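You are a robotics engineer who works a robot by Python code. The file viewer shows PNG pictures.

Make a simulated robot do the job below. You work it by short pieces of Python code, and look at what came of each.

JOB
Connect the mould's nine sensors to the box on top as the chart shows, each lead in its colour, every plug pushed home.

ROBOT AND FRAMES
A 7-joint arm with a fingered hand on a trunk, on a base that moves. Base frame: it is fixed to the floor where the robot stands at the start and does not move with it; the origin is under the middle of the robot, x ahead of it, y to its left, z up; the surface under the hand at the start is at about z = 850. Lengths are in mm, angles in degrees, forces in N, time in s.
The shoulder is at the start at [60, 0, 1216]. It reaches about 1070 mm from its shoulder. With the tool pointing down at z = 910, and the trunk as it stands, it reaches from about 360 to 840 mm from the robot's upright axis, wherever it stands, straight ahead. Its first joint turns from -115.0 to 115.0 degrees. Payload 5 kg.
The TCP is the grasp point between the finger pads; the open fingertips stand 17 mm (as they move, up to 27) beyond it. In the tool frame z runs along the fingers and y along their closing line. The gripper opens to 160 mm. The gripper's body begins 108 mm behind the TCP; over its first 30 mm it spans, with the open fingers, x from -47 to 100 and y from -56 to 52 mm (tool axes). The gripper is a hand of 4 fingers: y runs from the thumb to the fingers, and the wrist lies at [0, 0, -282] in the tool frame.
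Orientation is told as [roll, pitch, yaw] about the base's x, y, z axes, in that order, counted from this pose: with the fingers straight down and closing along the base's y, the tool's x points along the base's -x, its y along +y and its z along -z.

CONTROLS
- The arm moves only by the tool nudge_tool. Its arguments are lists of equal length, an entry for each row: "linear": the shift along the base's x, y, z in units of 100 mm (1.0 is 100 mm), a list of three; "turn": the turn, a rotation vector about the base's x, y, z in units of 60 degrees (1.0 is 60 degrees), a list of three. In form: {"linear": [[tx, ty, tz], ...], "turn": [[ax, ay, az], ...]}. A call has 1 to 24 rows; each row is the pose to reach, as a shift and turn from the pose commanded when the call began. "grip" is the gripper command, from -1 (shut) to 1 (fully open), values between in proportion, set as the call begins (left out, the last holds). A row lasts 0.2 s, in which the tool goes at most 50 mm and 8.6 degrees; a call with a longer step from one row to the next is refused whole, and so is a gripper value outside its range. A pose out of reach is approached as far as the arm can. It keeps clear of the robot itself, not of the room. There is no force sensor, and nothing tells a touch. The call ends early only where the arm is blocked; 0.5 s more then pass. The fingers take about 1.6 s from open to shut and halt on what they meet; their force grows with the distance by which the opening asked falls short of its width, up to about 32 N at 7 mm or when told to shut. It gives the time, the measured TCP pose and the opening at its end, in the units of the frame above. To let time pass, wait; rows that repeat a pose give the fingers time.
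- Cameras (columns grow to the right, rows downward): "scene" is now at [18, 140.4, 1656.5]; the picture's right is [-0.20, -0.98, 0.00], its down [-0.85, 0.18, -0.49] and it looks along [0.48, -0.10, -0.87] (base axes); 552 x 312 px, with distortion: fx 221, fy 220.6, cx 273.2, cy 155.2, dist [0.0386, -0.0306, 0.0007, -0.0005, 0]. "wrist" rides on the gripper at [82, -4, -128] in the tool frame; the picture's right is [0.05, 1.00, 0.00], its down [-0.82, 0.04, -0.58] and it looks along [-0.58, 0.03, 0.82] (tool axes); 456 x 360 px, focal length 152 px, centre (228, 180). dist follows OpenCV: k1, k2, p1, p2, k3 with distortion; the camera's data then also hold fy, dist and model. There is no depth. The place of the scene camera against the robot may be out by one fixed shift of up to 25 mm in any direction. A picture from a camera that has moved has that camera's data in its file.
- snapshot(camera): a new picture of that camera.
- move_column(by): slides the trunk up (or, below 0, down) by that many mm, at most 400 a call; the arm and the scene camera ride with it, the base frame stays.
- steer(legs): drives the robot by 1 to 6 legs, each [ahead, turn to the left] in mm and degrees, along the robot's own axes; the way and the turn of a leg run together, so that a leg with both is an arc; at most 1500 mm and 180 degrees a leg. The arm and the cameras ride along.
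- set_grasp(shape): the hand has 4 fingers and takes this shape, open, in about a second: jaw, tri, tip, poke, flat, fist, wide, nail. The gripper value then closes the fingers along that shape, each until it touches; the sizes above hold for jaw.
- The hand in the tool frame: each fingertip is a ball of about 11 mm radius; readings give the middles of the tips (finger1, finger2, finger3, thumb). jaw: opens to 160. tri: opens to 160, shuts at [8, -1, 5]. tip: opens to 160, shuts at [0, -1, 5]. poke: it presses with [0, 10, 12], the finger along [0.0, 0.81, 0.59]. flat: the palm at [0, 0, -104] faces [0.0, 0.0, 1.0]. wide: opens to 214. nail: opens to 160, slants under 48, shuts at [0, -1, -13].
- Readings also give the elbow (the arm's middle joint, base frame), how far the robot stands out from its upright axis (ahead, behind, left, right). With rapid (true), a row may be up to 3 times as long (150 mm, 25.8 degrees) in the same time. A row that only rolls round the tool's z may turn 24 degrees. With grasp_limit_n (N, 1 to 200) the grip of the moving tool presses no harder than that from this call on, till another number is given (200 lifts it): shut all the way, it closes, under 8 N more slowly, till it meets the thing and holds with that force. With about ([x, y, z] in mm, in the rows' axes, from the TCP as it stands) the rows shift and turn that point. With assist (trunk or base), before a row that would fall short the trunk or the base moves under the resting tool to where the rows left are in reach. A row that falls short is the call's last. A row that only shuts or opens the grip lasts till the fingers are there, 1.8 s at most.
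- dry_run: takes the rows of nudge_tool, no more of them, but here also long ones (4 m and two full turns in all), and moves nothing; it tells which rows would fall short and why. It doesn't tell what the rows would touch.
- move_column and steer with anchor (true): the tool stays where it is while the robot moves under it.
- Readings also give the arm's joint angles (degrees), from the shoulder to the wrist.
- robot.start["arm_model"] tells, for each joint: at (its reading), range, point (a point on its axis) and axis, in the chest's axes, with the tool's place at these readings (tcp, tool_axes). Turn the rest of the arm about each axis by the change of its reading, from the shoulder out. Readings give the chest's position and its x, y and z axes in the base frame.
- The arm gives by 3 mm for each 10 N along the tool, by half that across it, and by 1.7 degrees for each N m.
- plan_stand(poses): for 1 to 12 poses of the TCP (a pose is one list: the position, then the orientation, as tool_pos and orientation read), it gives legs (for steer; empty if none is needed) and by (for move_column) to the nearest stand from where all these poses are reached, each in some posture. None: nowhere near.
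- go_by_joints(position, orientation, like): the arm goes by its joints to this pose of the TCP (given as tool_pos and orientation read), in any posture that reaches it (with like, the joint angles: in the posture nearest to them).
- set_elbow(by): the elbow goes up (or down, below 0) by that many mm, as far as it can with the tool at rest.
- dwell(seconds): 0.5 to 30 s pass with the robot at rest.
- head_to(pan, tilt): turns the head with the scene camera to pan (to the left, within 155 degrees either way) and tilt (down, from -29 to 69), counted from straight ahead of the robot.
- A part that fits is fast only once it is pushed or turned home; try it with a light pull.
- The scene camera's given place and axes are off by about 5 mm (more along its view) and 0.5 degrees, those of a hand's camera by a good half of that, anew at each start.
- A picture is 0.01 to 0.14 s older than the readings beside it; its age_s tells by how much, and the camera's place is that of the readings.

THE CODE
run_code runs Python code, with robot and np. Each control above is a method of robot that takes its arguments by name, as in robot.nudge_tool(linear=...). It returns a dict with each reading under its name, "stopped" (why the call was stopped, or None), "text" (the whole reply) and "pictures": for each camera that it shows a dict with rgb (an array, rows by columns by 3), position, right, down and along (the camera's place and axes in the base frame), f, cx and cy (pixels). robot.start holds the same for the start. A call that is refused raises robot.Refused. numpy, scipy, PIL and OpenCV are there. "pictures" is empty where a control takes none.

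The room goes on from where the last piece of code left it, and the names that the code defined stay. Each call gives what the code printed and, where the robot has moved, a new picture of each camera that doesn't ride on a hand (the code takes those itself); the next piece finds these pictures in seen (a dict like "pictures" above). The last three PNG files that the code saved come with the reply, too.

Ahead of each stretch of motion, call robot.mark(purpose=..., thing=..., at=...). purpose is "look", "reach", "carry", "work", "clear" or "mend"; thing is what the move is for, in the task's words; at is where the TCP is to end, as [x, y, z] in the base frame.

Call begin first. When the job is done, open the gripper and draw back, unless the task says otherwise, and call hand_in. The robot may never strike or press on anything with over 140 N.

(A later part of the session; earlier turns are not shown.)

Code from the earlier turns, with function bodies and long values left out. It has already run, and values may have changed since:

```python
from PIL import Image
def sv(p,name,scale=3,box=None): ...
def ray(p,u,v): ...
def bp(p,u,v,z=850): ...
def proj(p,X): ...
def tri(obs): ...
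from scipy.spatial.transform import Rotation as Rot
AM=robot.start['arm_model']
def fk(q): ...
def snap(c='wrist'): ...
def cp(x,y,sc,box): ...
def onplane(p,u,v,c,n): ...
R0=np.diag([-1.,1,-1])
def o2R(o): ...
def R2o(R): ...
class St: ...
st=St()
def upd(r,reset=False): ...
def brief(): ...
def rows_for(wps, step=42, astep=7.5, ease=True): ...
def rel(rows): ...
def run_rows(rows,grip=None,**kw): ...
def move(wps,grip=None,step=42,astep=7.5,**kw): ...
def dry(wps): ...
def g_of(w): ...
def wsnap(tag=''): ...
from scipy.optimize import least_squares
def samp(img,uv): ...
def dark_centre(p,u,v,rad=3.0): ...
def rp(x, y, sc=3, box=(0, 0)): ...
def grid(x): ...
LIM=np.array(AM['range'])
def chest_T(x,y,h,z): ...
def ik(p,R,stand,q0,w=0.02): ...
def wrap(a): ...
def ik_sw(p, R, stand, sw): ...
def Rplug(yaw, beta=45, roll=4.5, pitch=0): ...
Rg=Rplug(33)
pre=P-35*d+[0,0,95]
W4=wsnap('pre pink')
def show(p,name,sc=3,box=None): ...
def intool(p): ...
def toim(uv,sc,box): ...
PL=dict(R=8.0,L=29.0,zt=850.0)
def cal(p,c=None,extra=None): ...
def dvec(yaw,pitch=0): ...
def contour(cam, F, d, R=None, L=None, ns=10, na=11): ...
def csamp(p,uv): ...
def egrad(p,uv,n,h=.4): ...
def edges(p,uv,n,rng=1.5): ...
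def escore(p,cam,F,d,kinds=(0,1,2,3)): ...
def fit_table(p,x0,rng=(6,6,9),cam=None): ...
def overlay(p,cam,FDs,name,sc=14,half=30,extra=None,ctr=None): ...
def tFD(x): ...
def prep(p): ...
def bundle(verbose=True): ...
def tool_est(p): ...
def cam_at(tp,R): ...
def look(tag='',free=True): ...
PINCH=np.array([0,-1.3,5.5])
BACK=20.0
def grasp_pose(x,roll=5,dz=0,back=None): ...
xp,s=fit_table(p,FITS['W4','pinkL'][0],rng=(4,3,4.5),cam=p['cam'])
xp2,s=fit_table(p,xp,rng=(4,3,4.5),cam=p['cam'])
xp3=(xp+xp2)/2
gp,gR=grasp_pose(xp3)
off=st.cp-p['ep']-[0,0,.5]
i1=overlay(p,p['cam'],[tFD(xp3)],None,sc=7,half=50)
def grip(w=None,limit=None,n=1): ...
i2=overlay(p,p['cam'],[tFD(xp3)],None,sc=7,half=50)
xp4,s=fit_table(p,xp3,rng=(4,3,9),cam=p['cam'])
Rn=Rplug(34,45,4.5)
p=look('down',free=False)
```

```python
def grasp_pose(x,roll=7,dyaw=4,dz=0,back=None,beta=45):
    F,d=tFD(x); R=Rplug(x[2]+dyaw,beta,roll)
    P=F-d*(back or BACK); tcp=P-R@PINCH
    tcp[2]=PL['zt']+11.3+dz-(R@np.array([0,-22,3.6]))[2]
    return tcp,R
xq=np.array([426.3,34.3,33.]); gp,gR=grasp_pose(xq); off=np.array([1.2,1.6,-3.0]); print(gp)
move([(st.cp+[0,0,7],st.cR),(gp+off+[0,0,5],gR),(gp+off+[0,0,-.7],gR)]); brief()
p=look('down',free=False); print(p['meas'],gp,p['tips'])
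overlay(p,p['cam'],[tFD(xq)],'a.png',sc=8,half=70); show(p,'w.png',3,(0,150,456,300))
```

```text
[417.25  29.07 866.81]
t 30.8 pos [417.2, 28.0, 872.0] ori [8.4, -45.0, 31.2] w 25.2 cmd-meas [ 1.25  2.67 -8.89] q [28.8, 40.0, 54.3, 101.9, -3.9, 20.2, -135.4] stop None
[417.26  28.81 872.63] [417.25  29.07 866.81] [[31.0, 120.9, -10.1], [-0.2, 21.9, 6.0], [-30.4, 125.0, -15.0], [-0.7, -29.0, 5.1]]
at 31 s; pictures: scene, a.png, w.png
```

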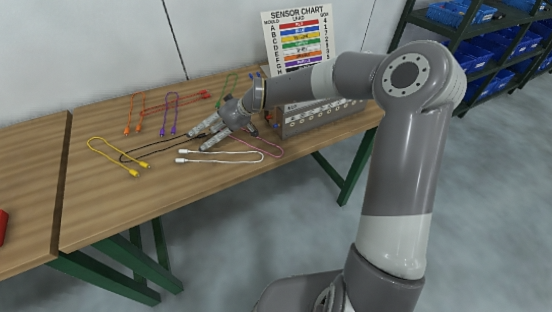

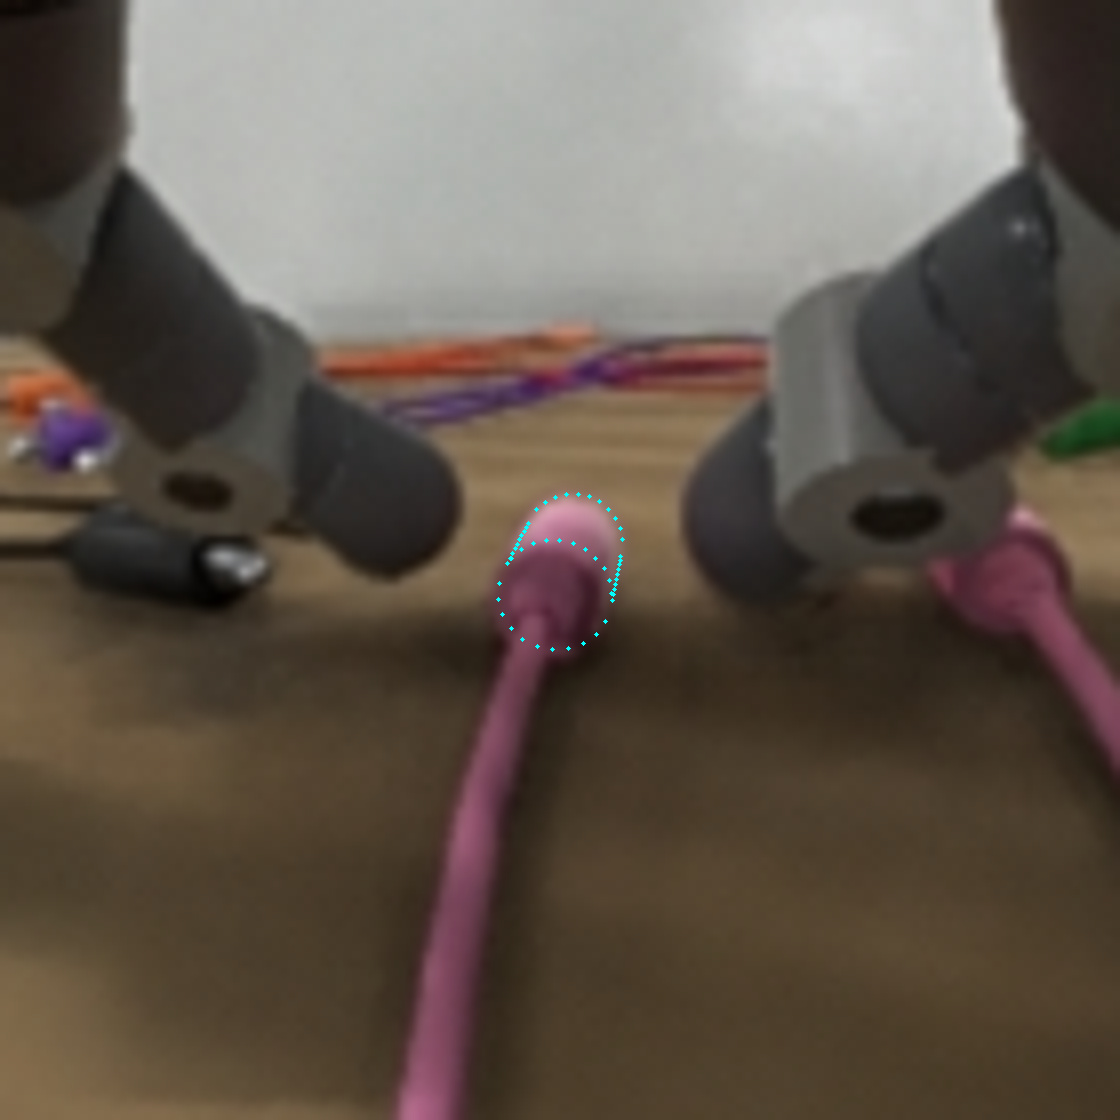

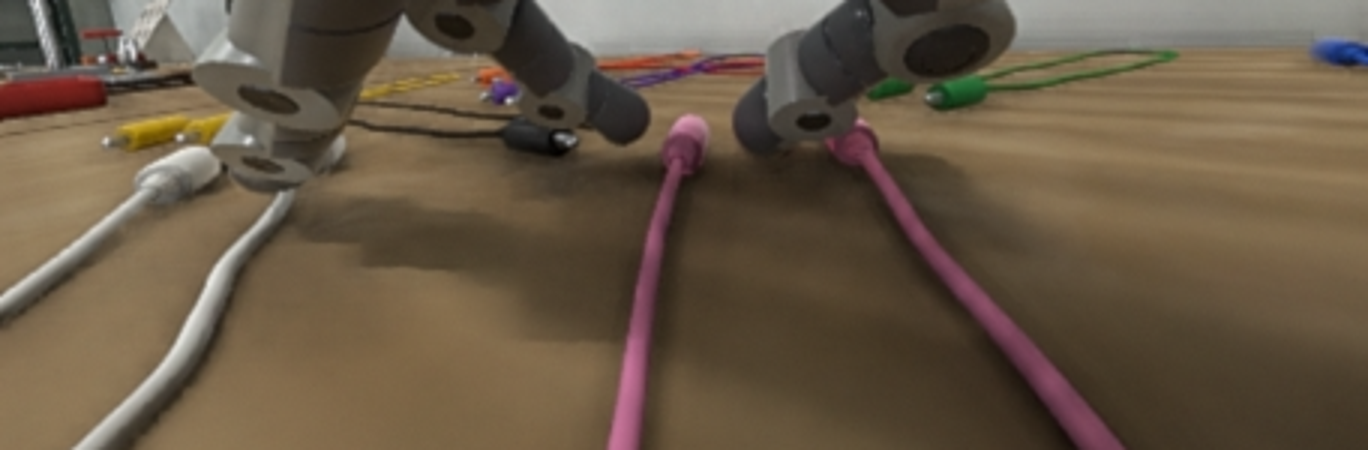

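```python
robot.mark(purpose='mend',thing='pink lead, first plug',at=[420,30,905])
Rn=Rplug(36,25,2)
move([(st.cp+[0,0,12],st.cR),(np.array([420.,31,905]),Rn)]); brief()
upd(robot.set_grasp(shape='nail')); print(st.r['fingertips'])
grip(25); brief(); print(st.r['fingertips'])
p=look('nail'); print(p['meas'],st.cp)
xq,s=fit_table(p,xq,rng=(4,3,9),cam=p['cam']); print(xq,s)
show(p,'w.png',3); overlay(p,p['cam'],[tFD(xq)],'a.png',sc=7,half=80,extra=[p['ep']+p['eR']@np.array(t) for t in p['tips']])
sv(snap('scene'),'b.png',10,(175,80,285,160))
```

```text
t 32.1 pos [418.6, 29.9, 906.3] ori [2.1, -25.1, 35.1] w 22.7 cmd-meas [ 1.4  1.1 -1.3] q [7.2, 33.7, 35.8, 84.3, -22.1, 53.1, -127.4] stop None
[[29.9, 124.6, -15.5], [0.0, 88.9, 6.9], [-30.4, 125.0, -15.0], [-0.4, -90.4, 6.8]]
t 35.9 pos [417.9, 32.0, 906.3] ori [2.0, -25.3, 35.1] w 27.0 cmd-meas [ 2.1 -1.  -1.3] q [7.0, 33.8, 35.7, 84.1, -22.2, 53.1, -127.4] stop None
[[30.1, 121.2, -12.0], [0.0, 22.5, -12.5], [-29.5, 124.2, -14.1], [-0.2, -26.8, -14.4]]
[419.29  31.92 906.91] [420.  31. 905.]
[425.71  35.09  31.35] 5.508574903259598
at 36 s; pictures: scene, w.png, a.png, b.png
```

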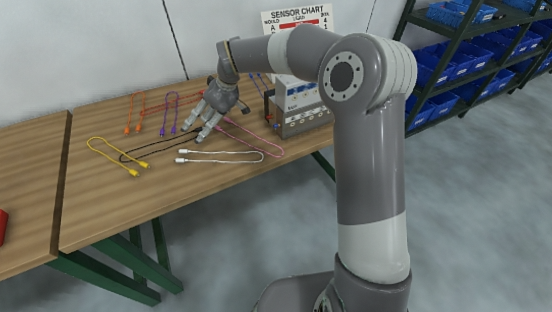

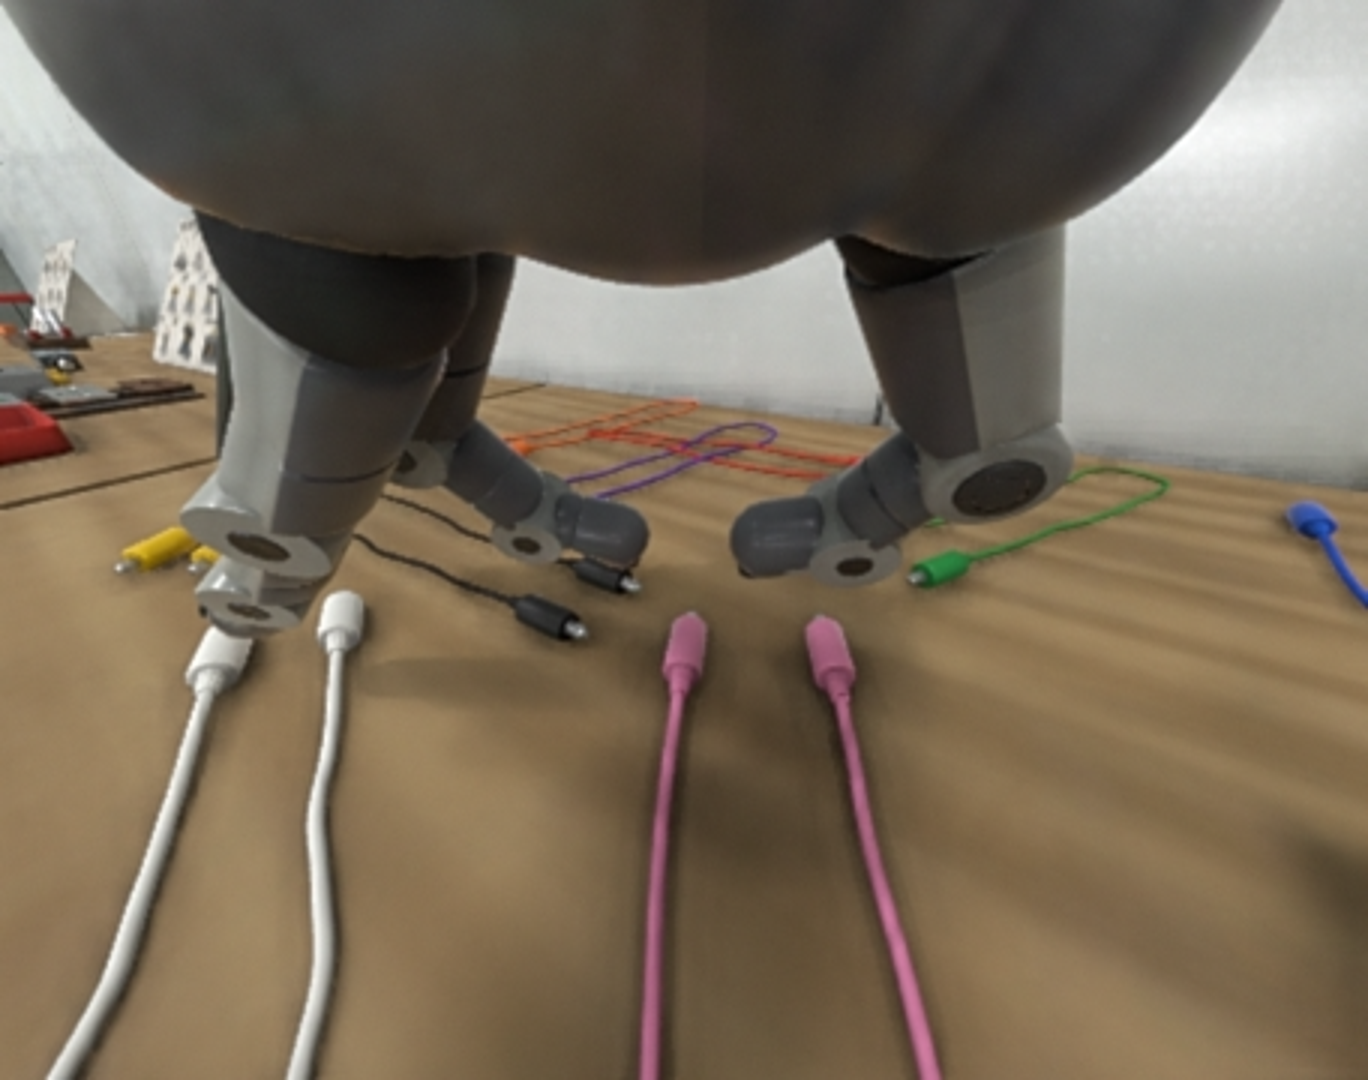

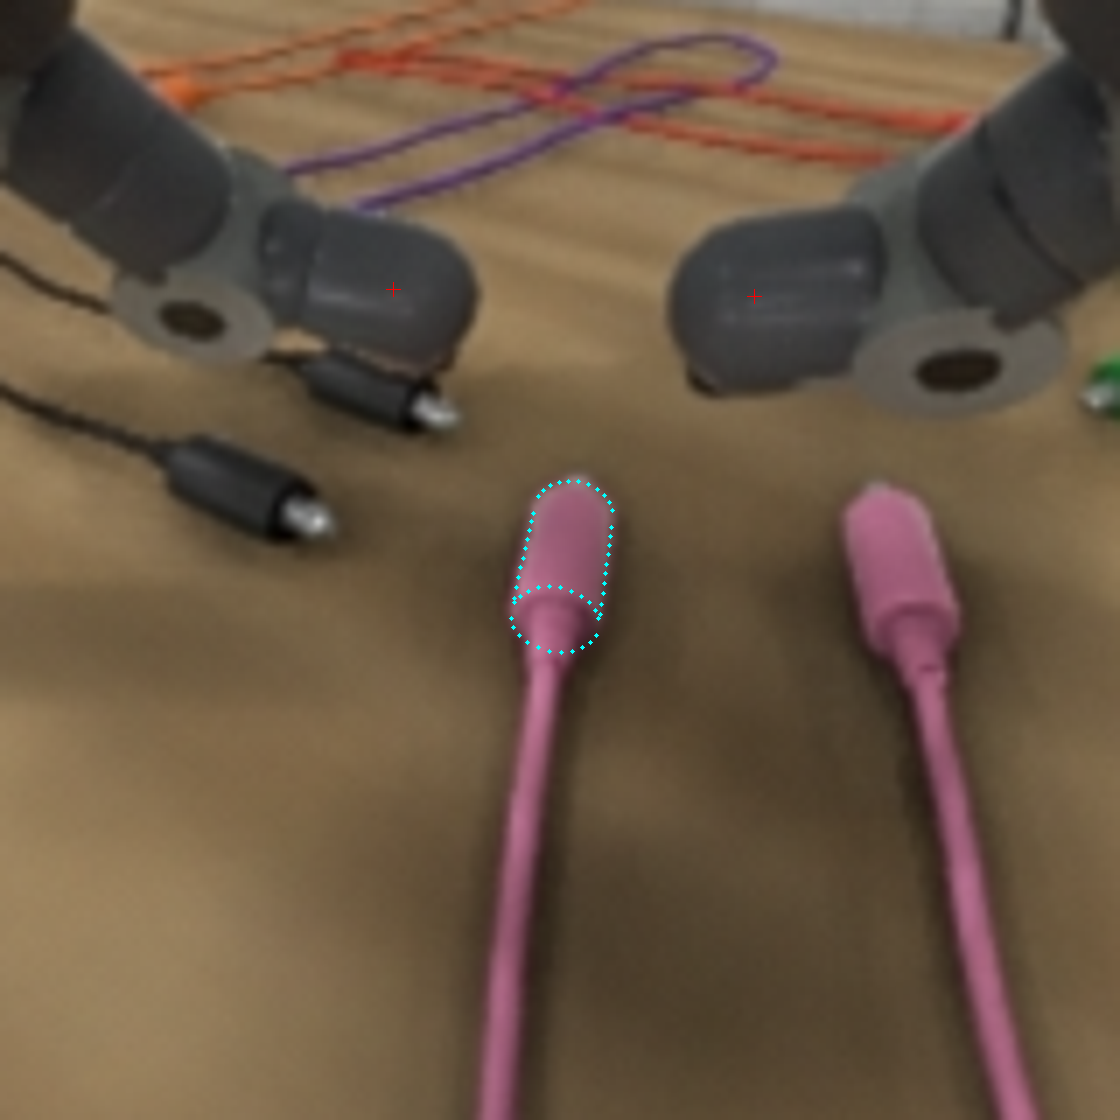

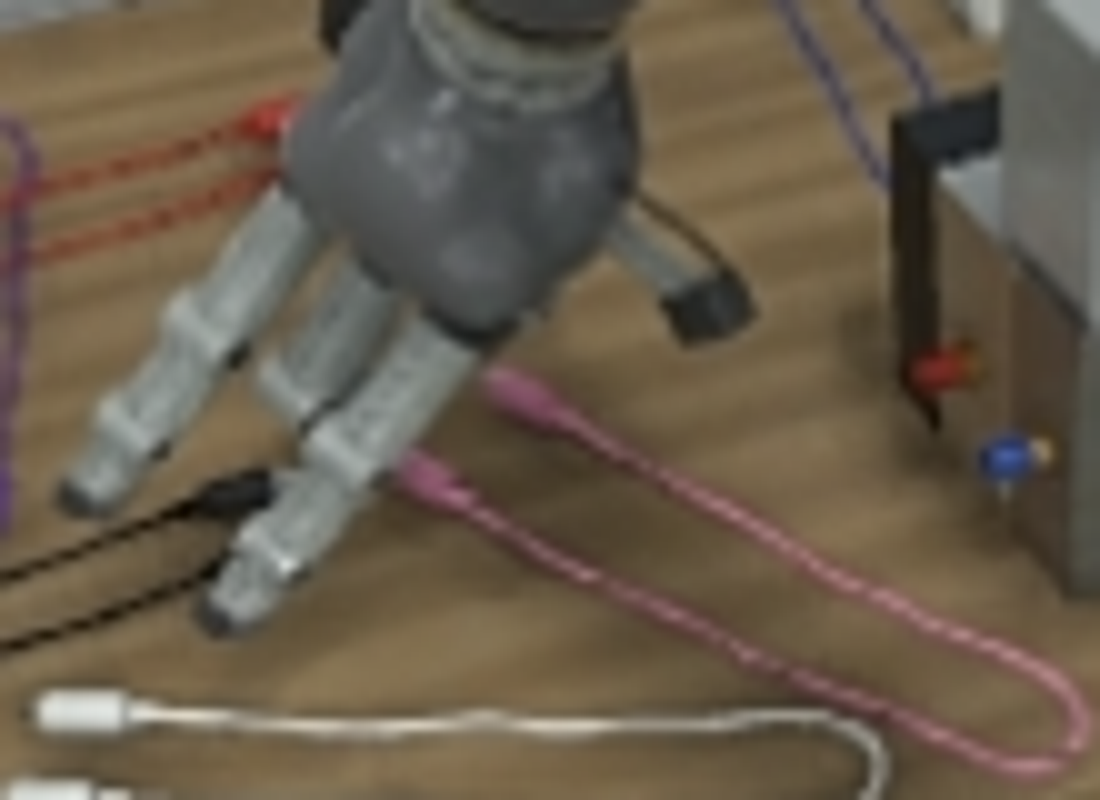

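```python
Sx=snap('scene'); sv(Sx,'a.png',12,(185,40,265,120))
pn=p
```

```text
at 36 s; pictures: a.png
```

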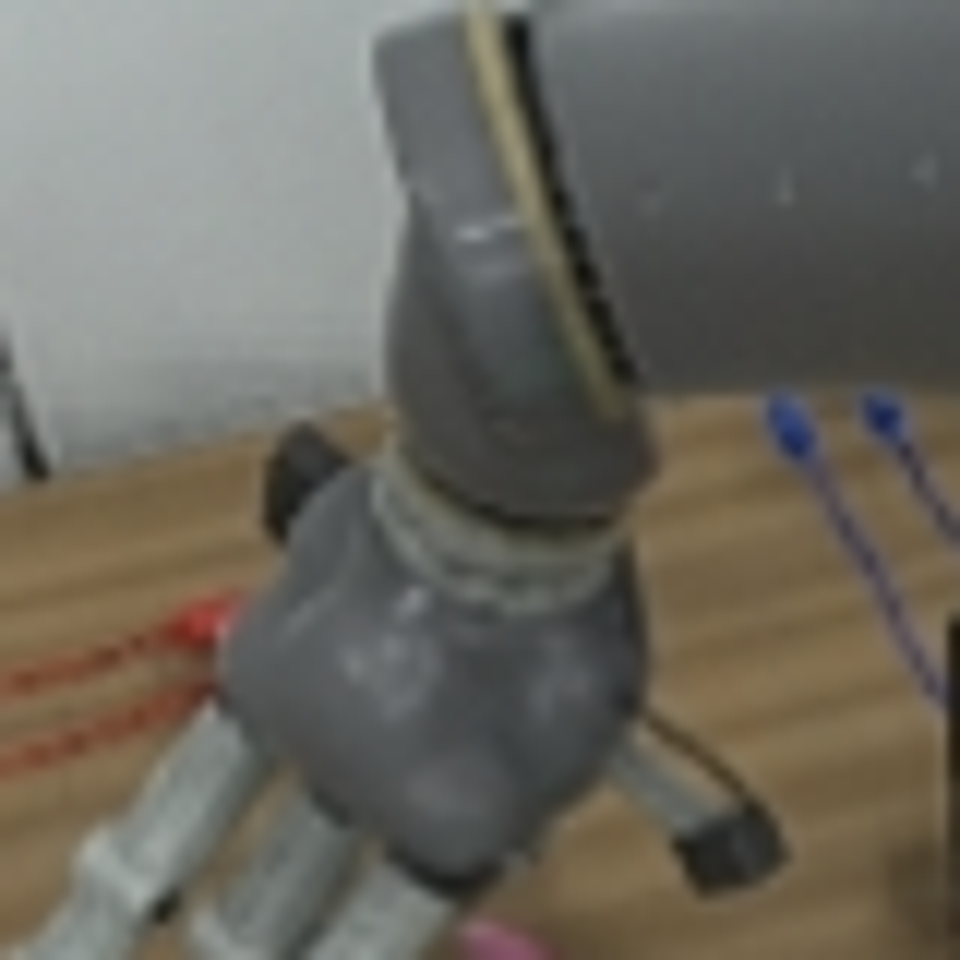

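```python
# scene camera shift from known points: sockets and plugs
def sc_in_tool(S,tp,R,sh):
    q=dict(S); q['position']=R.T@(np.array(S['position'])+sh-tp)
    for k in('right','down','along'): q[k]=R.T@np.array(S[k])
    return q
known=[([425.7,35.1,857.6],cp(425,478,10,(175,80))),([308.3,184,857.6],cp(45,795,10,(175,80))),([345.5,169.5,857.6],cp(80,710,10,(175,80))),([757,-236,857.6],cp(882,415,12,(185,40))),([757,-196,857.6],cp(790,428,12,(185,40))),([301.9,-156,905],cp(1003,460,10,(175,80))),(pn['ep']+pn['eR']@[30.1,121.2,-12],cp(222,612,10,(175,80))),(pn['ep']+pn['eR']@[-29.5,124,-14],cp(82,495,10,(175,80)))]
def f(sh):
    q=dict(Sx);q['position']=np.array(Sx['position'])+sh
    return np.concatenate([proj(q,X)[0]-uv for X,uv in known])
r=least_squares(f,np.zeros(3));SH=r.x;print(SH,r.fun)
A=sc_in_tool(Sx,np.array([394,11.7,960]),W4['tR'],SH);B=sc_in_tool(Sx,pn['ep'],pn['eR'],SH)
print('cam',tri([(A,*cp(825,485,10,(175,70))),(B,*cp(730,845,12,(185,40)))]))
print('back',tri([(A,*cp(548,62,10,(175,70))),(B,*cp(315,485,12,(185,40)))]))
for T,a in((A,cp(825,485,10,(175,70))),(B,cp(730,845,12,(185,40))),(A,cp(548,62,10,(175,70))),(B,cp(315,485,12,(185,40)))):
    print(onplane(T,*a,np.array([0,0,0.]),np.array([0,1.,0])))
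```

```text
[  8.76  12.52 -11.06] [-0.1  -0.09 -0.24  0.16 -0.23 -0.08 -0.03  0.24  0.    0.54  0.37  0.77  0.19 -0.49  0.03 -0.75]
cam (array([  91.12,   -1.13, -143.09]), [array([ 0.5, -0.3]), array([-0.4,  0.5])])
back (array([ -50.6 ,    2.09, -144.61]), [array([ 0.4, -0.3]), array([-0.3,  0.4])])
[  91.11    0.   -141.48]
[  92.2     0.   -147.45]
[ -51.53    0.   -139.68]
[ -51.27    0.   -144.39]
at 36 s; pictures: none, as the robot has not moved
```

```python
def grasp_pose(x,roll=1.5,dyaw=7,dz=0,back=None,beta=30):
    F,d=tFD(x); R=Rplug(x[2]+dyaw,beta,roll)
    P=F-d*(back or BACK); tcp=P-R@PINCH
    tcp[2]=PL['zt']+15.5+dz-(R@np.array([0,-22,3.6]))[2]
    return tcp,R
gp,gR=grasp_pose(xq,roll=2,back=19.5); off=st.cp-pn['meas']; off=np.array([1.1,-.3,-1.7]); print(gp)
robot.mark(purpose='reach',thing='pink lead, first plug',at=list(gp))
upd(robot.set_grasp(shape='tip'))
move([(gp+off+[0,0,24],gR)],grip=g_of(24),step=4); 
move([(gp+off+[0,0,3],gR),(gp+off+[0,0,-2],gR)],step=11); brief()
p=look('down',free=False); print(p['meas'],gp,p['tips'],R2o(gR))
i1=overlay(p,p['cam'],[tFD(xq)],None,sc=7,half=50)
Image.fromarray(i1).save('a.png'); show(p,'w.png',3,(0,150,456,300))
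```

```text
[417.72  31.15 869.68]
t 39.3 pos [418.7, 28.5, 870.4] ori [1.5, -30.4, 37.5] w 30.0 cmd-meas [ 0.12  2.35 -4.42] q [11.2, 35.0, 37.8, 91.0, -15.8, 40.3, -130.5] stop None
[418.9   29.29 870.78] [417.72  31.15 869.68] [[30.1, 121.9, -12.2], [-0.3, 21.9, 5.7], [-29.5, 125.4, -14.3], [0.2, -31.9, 4.4]] [  2.31 -29.98  37.2 ]
at 40 s; pictures: scene, a.png, w.png
```

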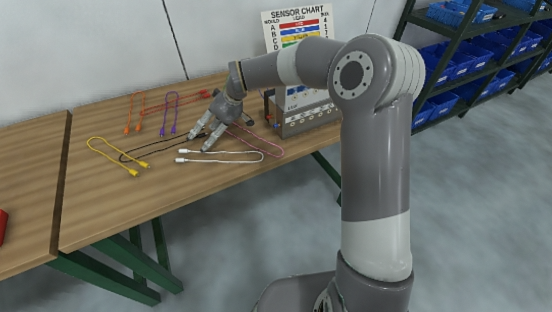

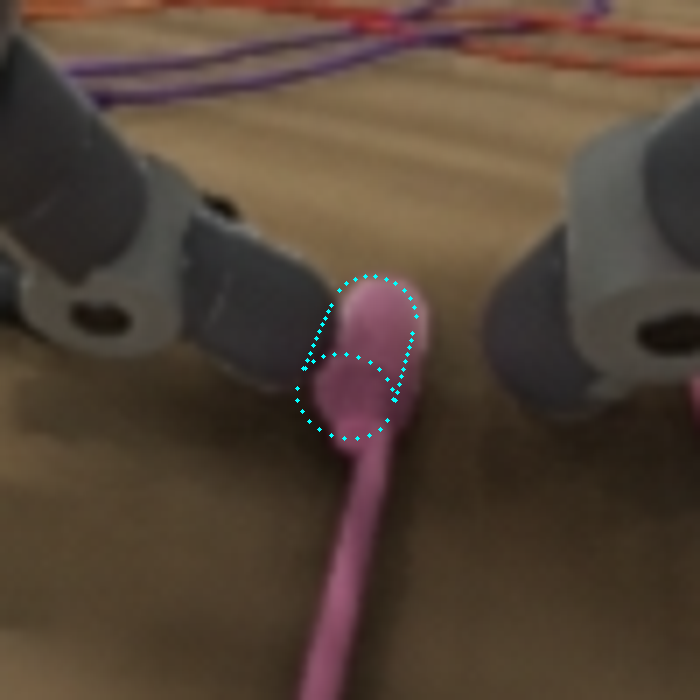

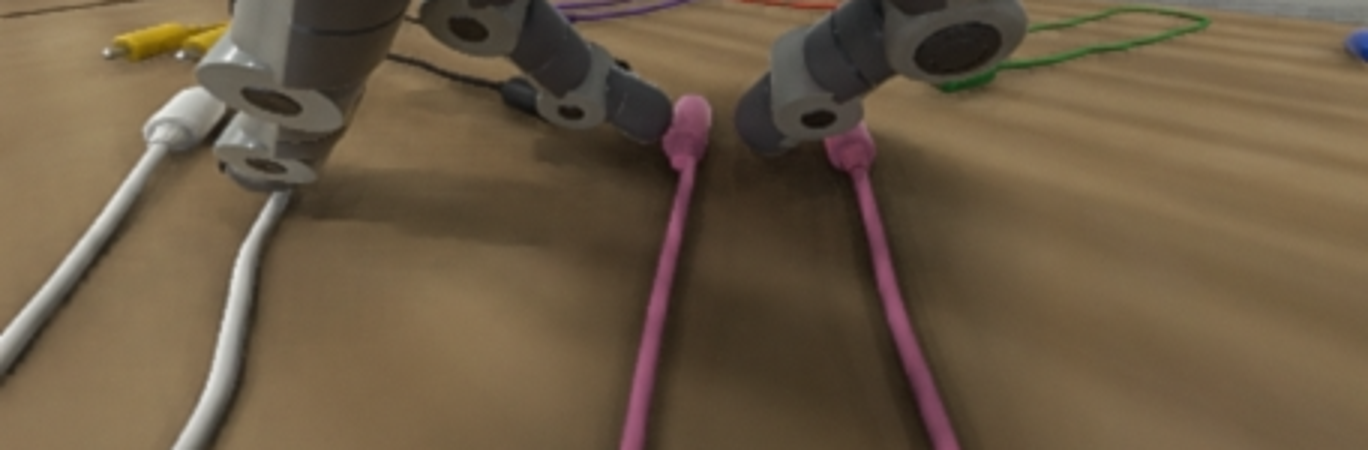

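```python
move([(st.cp+[0,0,1.2]+1.2*dvec(gp[0]*0+128),st.cR)]*1,grip=-1,grasp_limit_n=5); grip(); brief()
p=look('shut',free=False); print(p['meas'],p['tips'])
i1=overlay(p,p['cam'],[tFD(xq)],None,sc=10,half=40)
Image.fromarray(i1).save('a.png')
```

```text
t 41.6 pos [417.1, 29.2, 870.9] ori [2.1, -30.2, 37.3] w 5.8 cmd-meas [ 0.99  2.6  -3.72] q [11.2, 35.0, 38.0, 91.0, -15.7, 40.5, -130.5] stop None
[417.8   29.91 871.46] [[30.4, 114.4, -7.4], [-0.1, 14.0, 6.4], [-29.5, 113.6, -6.3], [-0.6, -15.6, 3.5]]
at 42 s; pictures: scene, a.png
```

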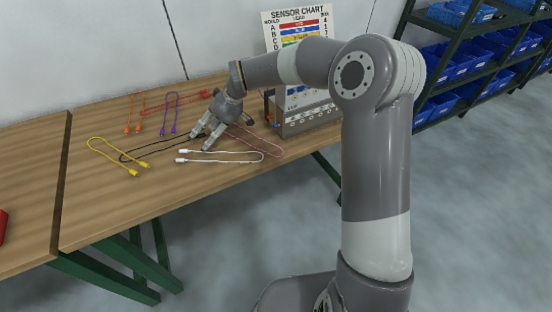

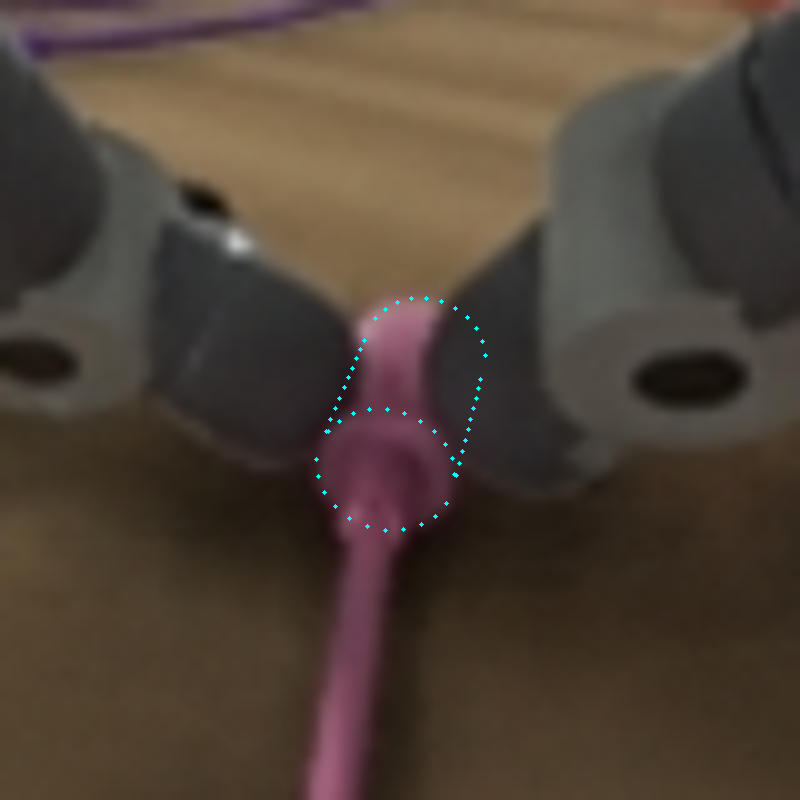

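```python
robot.mark(purpose='carry',thing='pink lead, first plug',at=[417,29,890])
move([(st.cp+[0,0,20],st.cR)],step=7); brief()
p=look('lift'); print(p['meas'],p['tips'])
i1=overlay(p,p['cam'],[tFD(xq)],None,sc=10,half=40)
Image.fromarray(i1).save('a.png')
```

```text
t 42.8 pos [416.6, 30.6, 888.0] ori [2.5, -30.2, 37.3] w 0.1 cmd-meas [ 1.49  1.2  -0.82] q [11.7, 33.8, 38.6, 90.1, -15.7, 43.3, -131.2] stop None
[416.52  30.69 888.61] [[29.9, 122.7, -12.9], [-0.1, 10.8, 6.1], [-29.5, 123.4, -13.1], [0.1, -10.7, 4.0]]
at 43 s; pictures: scene, a.png
```

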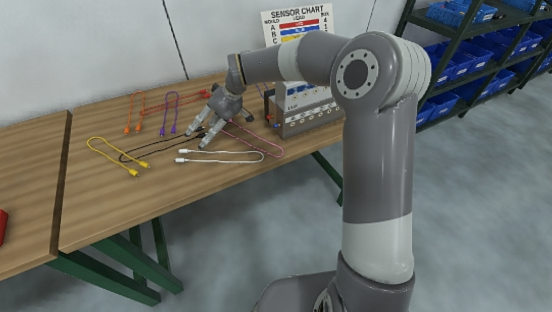

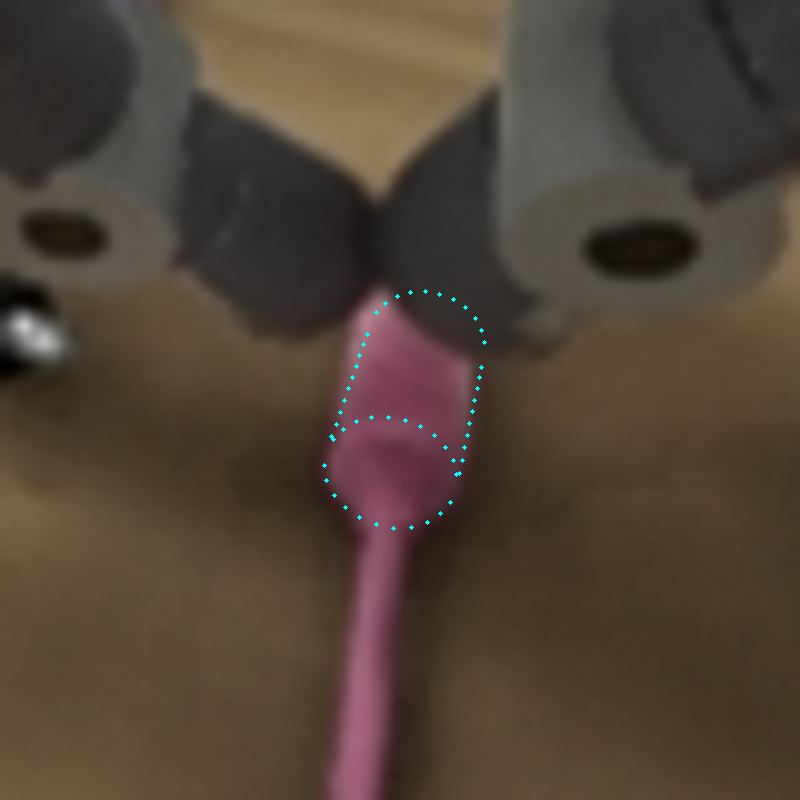

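```python
import time
xq,s=fit_table(p,[425.7,35.1,35],rng=(4,3,9),cam=p['cam']); print(xq,s)
def up_pose(x,roll=3,back=14,h=17.7):
    F,d=tFD(x); R=Rplug(x[2],0,roll); tcp=F-d*back-R@PINCH; tcp[2]=PL['zt']+h
    return tcp,R
gp,gR=up_pose(xq); off=np.array([1.2,.3,-1.4])
robot.mark(purpose='mend',thing='pink lead, first plug',at=list(gp))
print(dry([(gp+off+[0,0,25],gR)]))
move([(gp+off+[0,0,25],gR)],grip=g_of(24),grasp_limit_n=5,astep=5); brief()
p=look('above'); print(p['meas'],p['tips'])
xq,s=fit_table(p,xq,rng=(4,3,9),cam=p['cam']); print(xq,s)
overlay(p,p['cam'],[tFD(xq)],'a.png',sc=8,half=60,extra=[p['ep']+p['eR']@np.array(t) for t in p['tips']]);
```

```text
[425.76  35.84  36.93] 4.2700611681963885
every row is in reach
fingertips at the last pose, as now bent (base frame): [[328.0, 114.0, 912.0], [418.0, 45.0, 886.0], [375.0, 151.0, 912.0], [430.0, 28.0, 888.0]]
t 44.5 pos [421.3, 35.3, 894.7] ori [3.2, -0.2, 37.0] w 24.5 cmd-meas [ 4.66  1.35 -3.1 ] q [-13.0, 50.8, 21.8, 48.1, -45.4, 101.8, -142.1] stop None
[421.38  34.79 895.12] [[30.5, 123.7, -13.3], [0.5, 22.0, 6.1], [-30.3, 124.6, -14.6], [0.1, -25.2, 3.1]]
[424.44  36.17  36.14] 4.496109553469733
at 45 s; pictures: scene, a.png
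```

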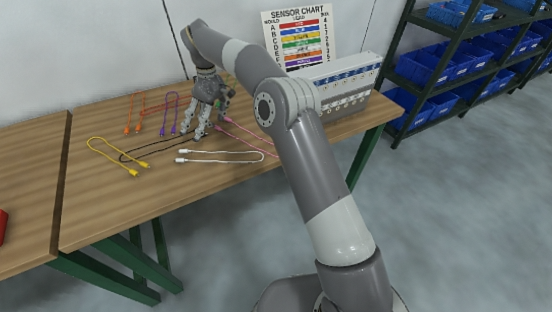

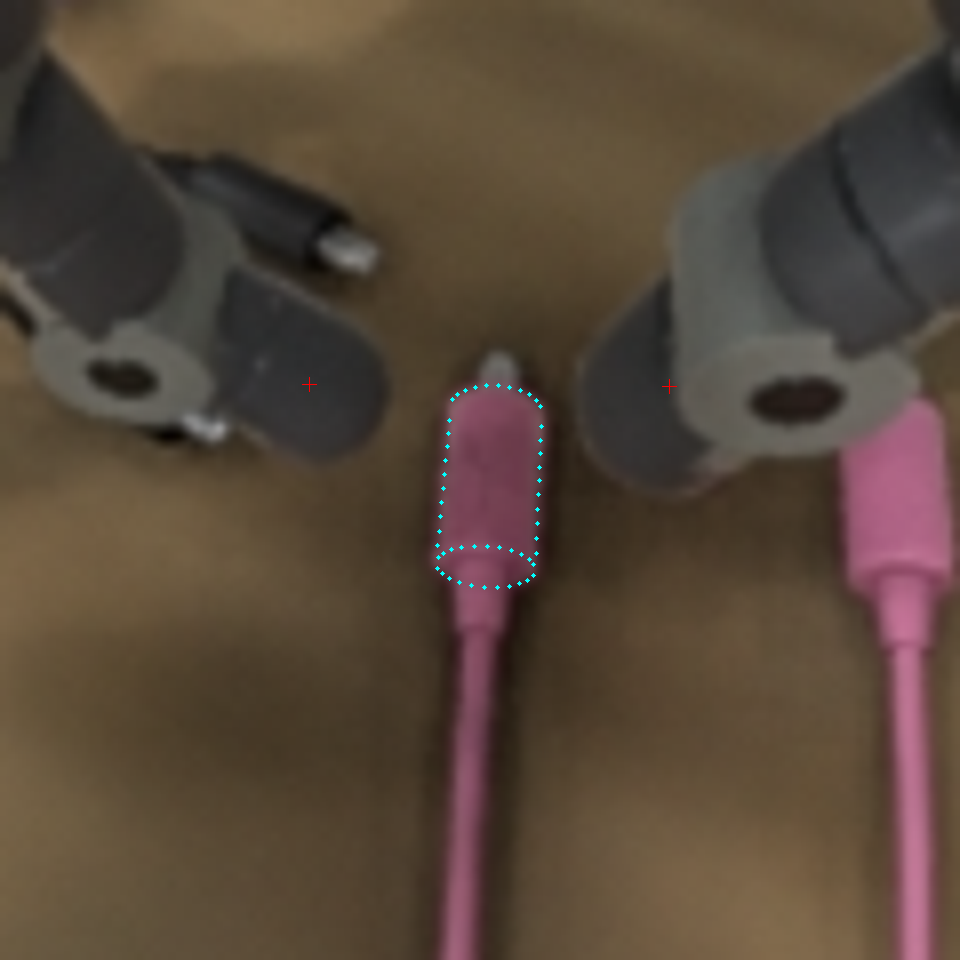

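```python
def look(tag='',free=True):
    p=wsnap(tag); tp,R=tool_est(p); p['meas']=tp.copy(); p['cp']=st.cp.copy(); p['cR']=st.cR.copy()
    p['ep'],p['eR']=tp,R; p['cam']=cam_at(tp,R); return p
xq,s=fit_table(p,xq,rng=(2,1.5,4.5),cam=cam_at(p['meas'],p['eR']))
gp,gR=up_pose(xq,roll=2.5); off=st.cp-p['meas']
robot.mark(purpose='reach',thing='pink lead, first plug',at=list(gp))
move([(gp+off+[0,0,4],gR),(gp+off+[0,0,-1.5],gR)],step=12); brief()
p=look('down'); print(p['meas'],gp,p['tips'],R2o(gR))
i1=overlay(p,p['cam'],[tFD(xq)],None,sc=6,half=38)
grip(limit=5); brief(); p=look('shut'); print(p['meas'],p['tips'])
i2=overlay(p,p['cam'],[tFD(xq)],None,sc=6,half=38)
robot.mark(purpose='carry',thing='pink lead, first plug',at=list(gp+[0,0,24]))
move([(st.cp+[0,0,24],st.cR)],step=8); brief(); p=look('lift'); print(p['meas'],p['tips'])
i3=overlay(p,p['cam'],[tFD(xq)],None,sc=6,half=38)
Image.fromarray(np.hstack([i1,i2,i3])).save('a.png')
```

```text
t 45.4 pos [426.2, 37.2, 869.3] ori [2.0, -0.1, 36.2] w 24.8 cmd-meas [ 0.71  1.2  -6.32] q [-13.2, 51.4, 21.8, 50.8, -44.6, 97.0, -138.4] stop None
[425.09  37.69 868.93] [422.33  36.55 868.  ] [[30.5, 123.7, -13.3], [0.5, 22.0, 6.1], [-30.3, 124.6, -14.6], [0.4, -22.9, 2.4]] [ 2.5   0.   36.16]
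t 46.7 pos [426.5, 36.6, 869.3] ori [1.8, -0.2, 36.2] w 11.3 cmd-meas [ 0.41  1.8  -6.32] q [-13.3, 51.4, 21.7, 50.7, -44.8, 96.9, -138.3] stop None
[426.7   36.53 869.67] [[30.1, 121.2, -10.8], [-0.1, 13.0, 6.2], [-29.8, 121.5, -11.8], [-0.5, -19.7, 4.7]]
t 47.8 pos [426.3, 36.5, 888.6] ori [2.4, 0.1, 36.4] w 11.4 cmd-meas [ 0.61  1.9  -1.62] q [-13.6, 51.2, 21.3, 48.1, -45.5, 100.9, -140.9] stop None
[426.43  36.9  888.34] [[29.6, 99.7, 2.0], [-0.1, 13.0, 6.2], [-30.0, 108.0, -1.9], [-0.5, -19.7, 4.7]]
at 48 s; pictures: scene, a.png
```

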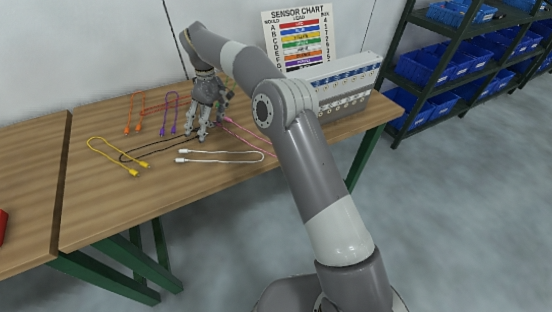

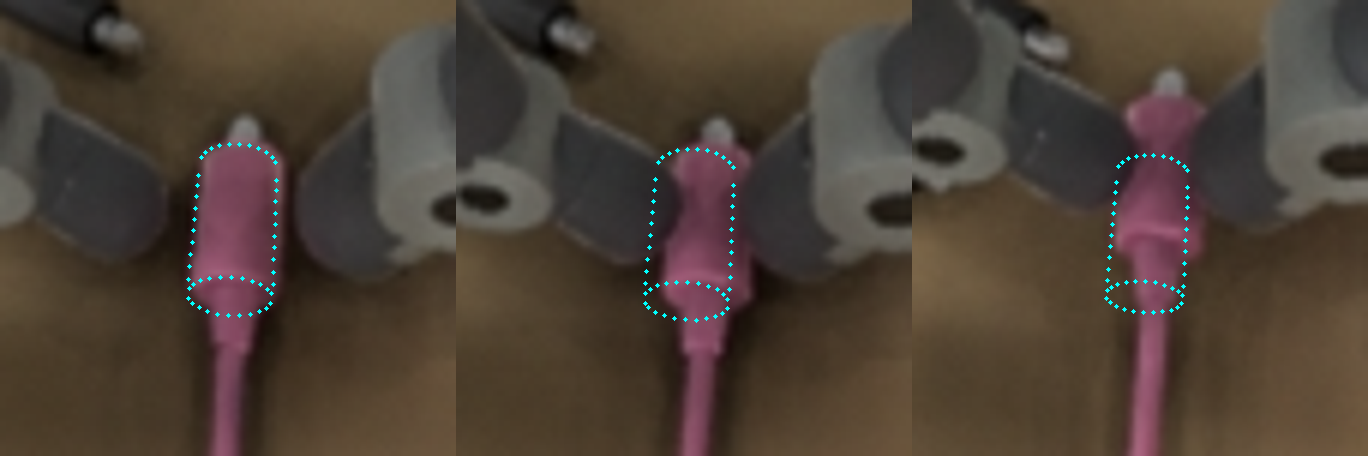

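```python
AX=np.array(AM['axis'],float);AX/=np.linalg.norm(AX,axis=1)[:,None];PT=np.array(AM['point'],float);AT=np.array(AM['at']);TCP0=np.array(AM['tcp']);TA0=np.array(AM['tool_axes']).T
def rodr(a,t):
    K=np.array([[0,-a[2],a[1]],[a[2],0,-a[0]],[-a[1],a[0],0]]);return np.eye(3)+np.sin(t)*K+(1-np.cos(t))*K@K
def fkj(q):
    R=np.eye(3);t=np.zeros(3);ps=[];ax=[]
    for i in range(7):
        ps.append(R@PT[i]+t);ax.append(R@AX[i]);Ri=rodr(AX[i],np.radians(q[i]-AT[i]));t=t+R@(PT[i]-Ri@PT[i]);R=R@Ri
    p=R@TCP0+t;ps=np.array(ps);ax=np.array(ax)
    return p,R@TA0,np.r_[np.cross(ax,p-ps).T,200*ax.T],ps
def sim(q,rows,stand,k_lim=1.0):
    c,Rc=chest_T(*stand);q=np.array(q,float);out=[]
    for P,R in rows:
        pl=Rc.T@(P-c);Rl=Rc.T@R
        for it in range(12):
            p,Rr,J,ps=fkj(q);e=np.r_[pl-p,200*Rot.from_matrix(Rl@Rr.T).as_rotvec()]
            m=np.minimum(q-LIM[:,0],LIM[:,1]-q);Wi=np.clip(m/25,.02,1)
            dq=Wi*(J.T@np.linalg.solve((J*Wi)@J.T+25*np.eye(6),e));dq=np.degrees(dq);dq*=min(1,4/max(abs(dq).max(),1e-9))
            q=np.clip(q+dq,LIM[:,0],LIM[:,1])
        out.append((q.copy(),np.linalg.norm(e),c+Rc@ps[3]))
    return out
def path(p0,R0_,wps,**k):
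    a,b=st.cp,st.cR; st.cp,st.cR=np.array(p0,float),R0_
    try: return rows_for(wps,**k)
    finally: st.cp,st.cR=a,b
s0=(-330.7,-85.4,-12.5,1217)
o=sim(AM['at'],path([128,-212,1231.5],o2R([0,0,-12.5]),[([238,-365,1100],o2R([0,-45,6.6]))]),s0);print(o[-1],'real 85.4, 30.7, 64.7, 124.6, 28.0, 13.3, -173.6')
o=sim([85.4, 30.7, 64.7, 124.6, 28.0, 13.3, -173.6],path([238,-365,1100],o2R([0,-45,6.6]),[([240,-250,1170],Rplug(12)),(pre+[0,0,250],Rg)]),s0);print(o[-1],'real 34.2, 27.0, 57.5, 103.5, 0.7, 27.3, -133.9')
s1=(-330.7,-85.4,-12.5,966.5)
o=sim([28.8, 40.0, 54.3, 101.9, -3.9, 20.2, -135.4],path([417,28,872],Rplug(37,45,7),[([420,31,905],Rplug(36,25,2)),([426,36,890],Rplug(36,0,2))]),s1);print(o[-1],'real -13.6, 51.2, 21.3, 48.1, -45.5, 100.9, -140.9')
def Rhang(az,beta=48):
    # plug hangs tip down, fingers point along heading az
    return (Rot.from_euler('z',az+180,degrees=True)*Rot.from_euler('y',90-beta,degrees=True)).as_matrix()@R0
print(Rhang(0))
def edge(y,out=0): return np.array([172-0.118*y-out,y-0.117*out])
for stand in [(-331,-85,-12.5,966),(-331,-85,-12.5,850),(-480,-110,0,880)]:
  print(stand)
  for y,az in [(-400,-15),(-330,-15),(-50,6),(100,20),(280,30)]:
    s=''
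    for sw in (-50,-25,0,25,50):
        a=ik_sw([*edge(y),730],Rhang(az),stand,sw)
        s+=' | '+(' '.join('%4d'%v for v in a[0][[0,3,4,5,6]]) if a else 'x')
    print('%6s'%y,s)
```

```text
(array([  85.44,   31.45,   64.72,  124.43,   25.88,   13.08, -172.  ]), np.float64(3.928077817376826e-10), array([-266.62, -317.62, 1538.28])) real 85.4, 30.7, 64.7, 124.6, 28.0, 13.3, -173.6
(array([  19.27,   20.58,   36.96,  103.85,   25.47,   30.12, -155.23]), np.float64(2.0410968844960342e-13), array([-118.9 , -165.47, 1568.15])) real 34.2, 27.0, 57.5, 103.5, 0.7, 27.3, -133.9
(array([ -13.45,   51.04,   21.97,   48.32,  -46.31,  100.84, -140.1 ]), np.float64(8.703448139105965e-14), array([  51.39,  -78.35, 1181.36])) real -13.6, 51.2, 21.3, 48.1, -45.5, 100.9, -140.9
[[ 0.74 -0.    0.67]
 [-0.   -1.   -0.  ]
 [ 0.67 -0.   -0.74]]
(-331, -85, -12.5, 966)
  -400  |  -30  130  124   59  -23 |  -13  130  123   41  -40 |   26  130  136   23  -67 |   66  130 -170   15 -134 |   84  130 -130   28  171
  -330  |  -42  137  129   57  -23 |  -25  137  133   39  -43 |   18  137  154   25  -78 |   63  137 -162   23 -136 |   80  137 -136   36 -176
   -50  |  -88  151  139   52  -20 |  -71  151  152   38  -49 |  -18  151 -179   32  -90 |   34  151 -152   38 -130 |   50  151 -139   52 -159
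   100  | -107  148  139   45  -14 |  -90  148  157   33  -46 |  -40  148 -169   30  -93 |   10  148 -145   39 -131 |   27  148 -135   55 -156
   280  | -120  133  133   33    1 | -103  133  163   20  -42 |  -61  133 -147   23 -105 |  -19  133 -129   39 -138 |   -1  133 -127   57 -157
(-331, -85, -12.5, 850)
  -400  |  -40  128  105   60   -9 |  -32  128   98   38  -15 |   26  128   90   15  -19 |   85  128  -84    6  144 |   94  128  -95   28  144
  -330  |  -55  136  107   56   -6 |  -51  136  103   33  -15 |   18  136  109   11  -31 |   89  136 -108   12  175 |   93  136 -103   34  159
   -50  | -106  149  106   47    1 | -116  149  110   24  -11 |  161  149 -179    7  -90 |   79  149 -110   24 -167 |   69  149 -106   47  179
   100  | -124  146  106   41    7 | -130  146  112   19   -7 |  139  146 -142    8 -122 |   49  146 -108   29 -165 |   44  146 -107   51 -176
   280  | -132  132  100   32   25 | -125  132  102   10   13 |  -61  132 -100   12 -154 |    3  132 -101   35 -165 |    9  132 -106   57 -172
(-480, -110, 0, 880)
  -400  |  -22  108  106   48    5 |   -7  108   96   28   -1 |   27  108   79    8    1 |   63  108  -84   12  150 |   78  108  -98   32  149
  -330  |  -34  115  108   44    6 |  -19  115  102   24   -2 |   20  115  115    4  -29 |   60  115 -101   16  173 |   75  115 -105   37  162
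   -50  |  -69  127  111   43    4 |  -56  127  113   22  -10 |   -5  127  177    6  -88 |   45  127 -113   22 -169 |   57  127 -111   42  174
   100  |  -81  124  110   42    6 |  -67  124  111   22   -8 |  -19  124  179    5  -89 |   28  124 -111   21 -171 |   41  124 -110   42  173
   280  |  -90  112  103   36   20 |  -75  112   97   16   11 |  -36  112  -99    4 -165 |    1  112 -100   25 -179 |   16  112 -107   45  172
at 48 s; pictures: none, as the robot has not moved
```

```python
TH=6.6; NF=dvec(TH); TF=np.array([NF[1],-NF[0],0]) # face normal (into the mould), along the row to the right
GX=np.array([301.5,-374.5,1023.2,913.0,6.6]); 
def sock(name):
    i='123456789ABCDEFGHJ'.index(name); return grid([*GX,40])[i]
def Rz(a): return Rot.from_euler('z',a,degrees=True).as_matrix()
def Rhand(yaw,tilt): # tilt>0: fingers toward the plug heading, tilt<0: fingers toward the camera side
    return (Rot.from_euler('z',yaw,degrees=True)*Rot.from_euler('y',-tilt,degrees=True)).as_matrix()@R0
def drape_wps(P,yaw,ye,az,depth=110):
    yf=az-180
    while yaw-yf>300: yaw-=360
    while yaw-yf<-60: yaw+=360
    E=np.r_[edge(ye),850.]; a=dvec(az)
    A=P+[0,0,70]; B=E-70*a+[0,0,90]
    w=[(A,Rhand(yaw,0))]
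    for s in (.33,.66,1): w.append((A+(B-A)*s,Rhand(yaw+(yf-yaw)*s,-12*max(0,(s-.5)*2))))
    w.append((E-60*a+[0,0,-20],Rhand(yf,-35))); w.append((E-22*a+[0,0,-depth],Rhand(yf,-42)))
    return w
def lift_wps(P,az,top,S,sgn=1):
    a=dvec(az); R1=Rhang(az); zt=R1[:,2]
    w=[(P-70*a+[0,0,40],R1)]
    B=P-90*a+[0,0,260]
    w.append((B,R1))
    for s in (.33,.66,1):
        Rr=Rot.from_rotvec(zt*np.radians(-180*s)).as_matrix()@R1
        Rr=Rot.from_rotvec(-np.cross([0,0,1],a)*np.radians(45*s)).as_matrix()@Rr
        w.append((B+(top-B)*s,Rr))
    w.append((S-170*NF+[0,0,480],Rplug(TH,85,0))); w.append((S-150*NF+[0,0,60],Rplug(TH,48,0))); w.append((S-25*NF,Rplug(TH,48,0)))
    return w
def rep(o,every=6):
    Q=np.array([a[0] for a in o]); E=np.array([a[1] for a in o])
    return 'maxerr %.0f  min|q6| %.0f  maxstep %.0f  q4max %.0f q1 %.0f..%.0f q5 %.0f..%.0f q7 %.0f..%.0f end %s'%(E.max(),abs(Q[:,5]).min(),abs(np.diff(Q,axis=0)).max(),Q[:,3].max(),Q[:,0].min(),Q[:,0].max(),Q[:,4].min(),Q[:,4].max(),Q[:,6].min(),Q[:,6].max(),Q[-1].round(0))
qn=np.array(st.r['joint angles'])
for stand in [(-331,-85,-12.5,966),(-331,-85,-12.5,860)]:
  for ye,az in [(-330,-15),(-250,-15),(280,30)]:
    w=drape_wps(st.p,36,ye,az); o=sim(qn,path(st.p,st.R,w),stand); print(stand,ye,az,'\n  drape',rep(o))
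    w2=lift_wps(w[-1][0],az,np.array([300,-100,1430.]),sock('J')); o2=sim(o[-1][0],path(*w[-1],w2),stand); print('  lift ',rep(o2),len(o),len(o2))
```

```text
(-331, -85, -12.5, 966) -330 -15 
  drape maxerr 3  min|q6| 13  maxstep 48  q4max 142 q1 -17..3 q5 -51..133 q7 -147..59 end [ -4.  23. -25. 142. 133.  36. -71.]
  lift  maxerr 157  min|q6| 13  maxstep 44  q4max 147 q1 -109..26 q5 -78..131 q7 -172..35 end [-109.  -18. -135.   96.   20.   36. -172.] 42 62
(-331, -85, -12.5, 966) -250 -15 
  drape maxerr 117  min|q6| 2  maxstep 48  q4max 147 q1 -112..-4 q5 -51..37 q7 -147..80 end [-112.  -18. -121.  147.   37.  -36.   55.]
  lift  maxerr 161  min|q6| 25  maxstep 43  q4max 147 q1 -112..-93 q5 -131..27 q7 12..172 end [-112.  -18. -145.   95. -131.  -40.   15.] 42 62
(-331, -85, -12.5, 966) 280 30 
  drape maxerr 22  min|q6| 3  maxstep 48  q4max 138 q1 -112..-15 q5 -72..-16 q7 -147..172 end [-112.   36.  -54.  137.  -16.  -25.  152.]
  lift  maxerr 278  min|q6| 4  maxstep 40  q4max 147 q1 -112..-49 q5 3..164 q7 -172..126 end [-109.  -18. -135.   96.   20.   36. -172.] 36 62
(-331, -85, -12.5, 860) -330 -15 
  drape maxerr 24  min|q6| 13  maxstep 42  q4max 140 q1 -24..1 q5 -74..103 q7 -172..59 end [-20.   5. -41. 140. 103.  18. -34.]
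  lift  maxerr 146  min|q6| 10  maxstep 31  q4max 147 q1 -112..26 q5 -60..92 q7 -172..42 end [-112.  -18. -141.   86.   16.   52. -172.] 42 62
(-331, -85, -12.5, 860) -250 -15 
  drape maxerr 14  min|q6| 4  maxstep 15  q4max 146 q1 -34..-15 q5 -64..-15 q7 -172..106 end [-28.  -2. -35. 146. -16.  -8. 106.]
  lift  maxerr 187  min|q6| 2  maxstep 23  q4max 147 q1 -112..9 q5 -62..32 q7 -172..89 end [-112.  -18. -141.   86.   16.   52. -172.] 42 62
(-331, -85, -12.5, 860) 280 30 
  drape maxerr 35  min|q6| 10  maxstep 45  q4max 134 q1 -91..-22 q5 -80..-23 q7 -172..172 end [-91.   8. -30. 134. -80.  10. 172.]
  lift  maxerr 159  min|q6| 16  maxstep 24  q4max 143 q1 -112..-3 q5 -82..50 q7 -172..172 end [-112.  -18. -141.   86.   16.   52. -172.] 36 62
at 48 s; pictures: none, as the robot has not moved
```

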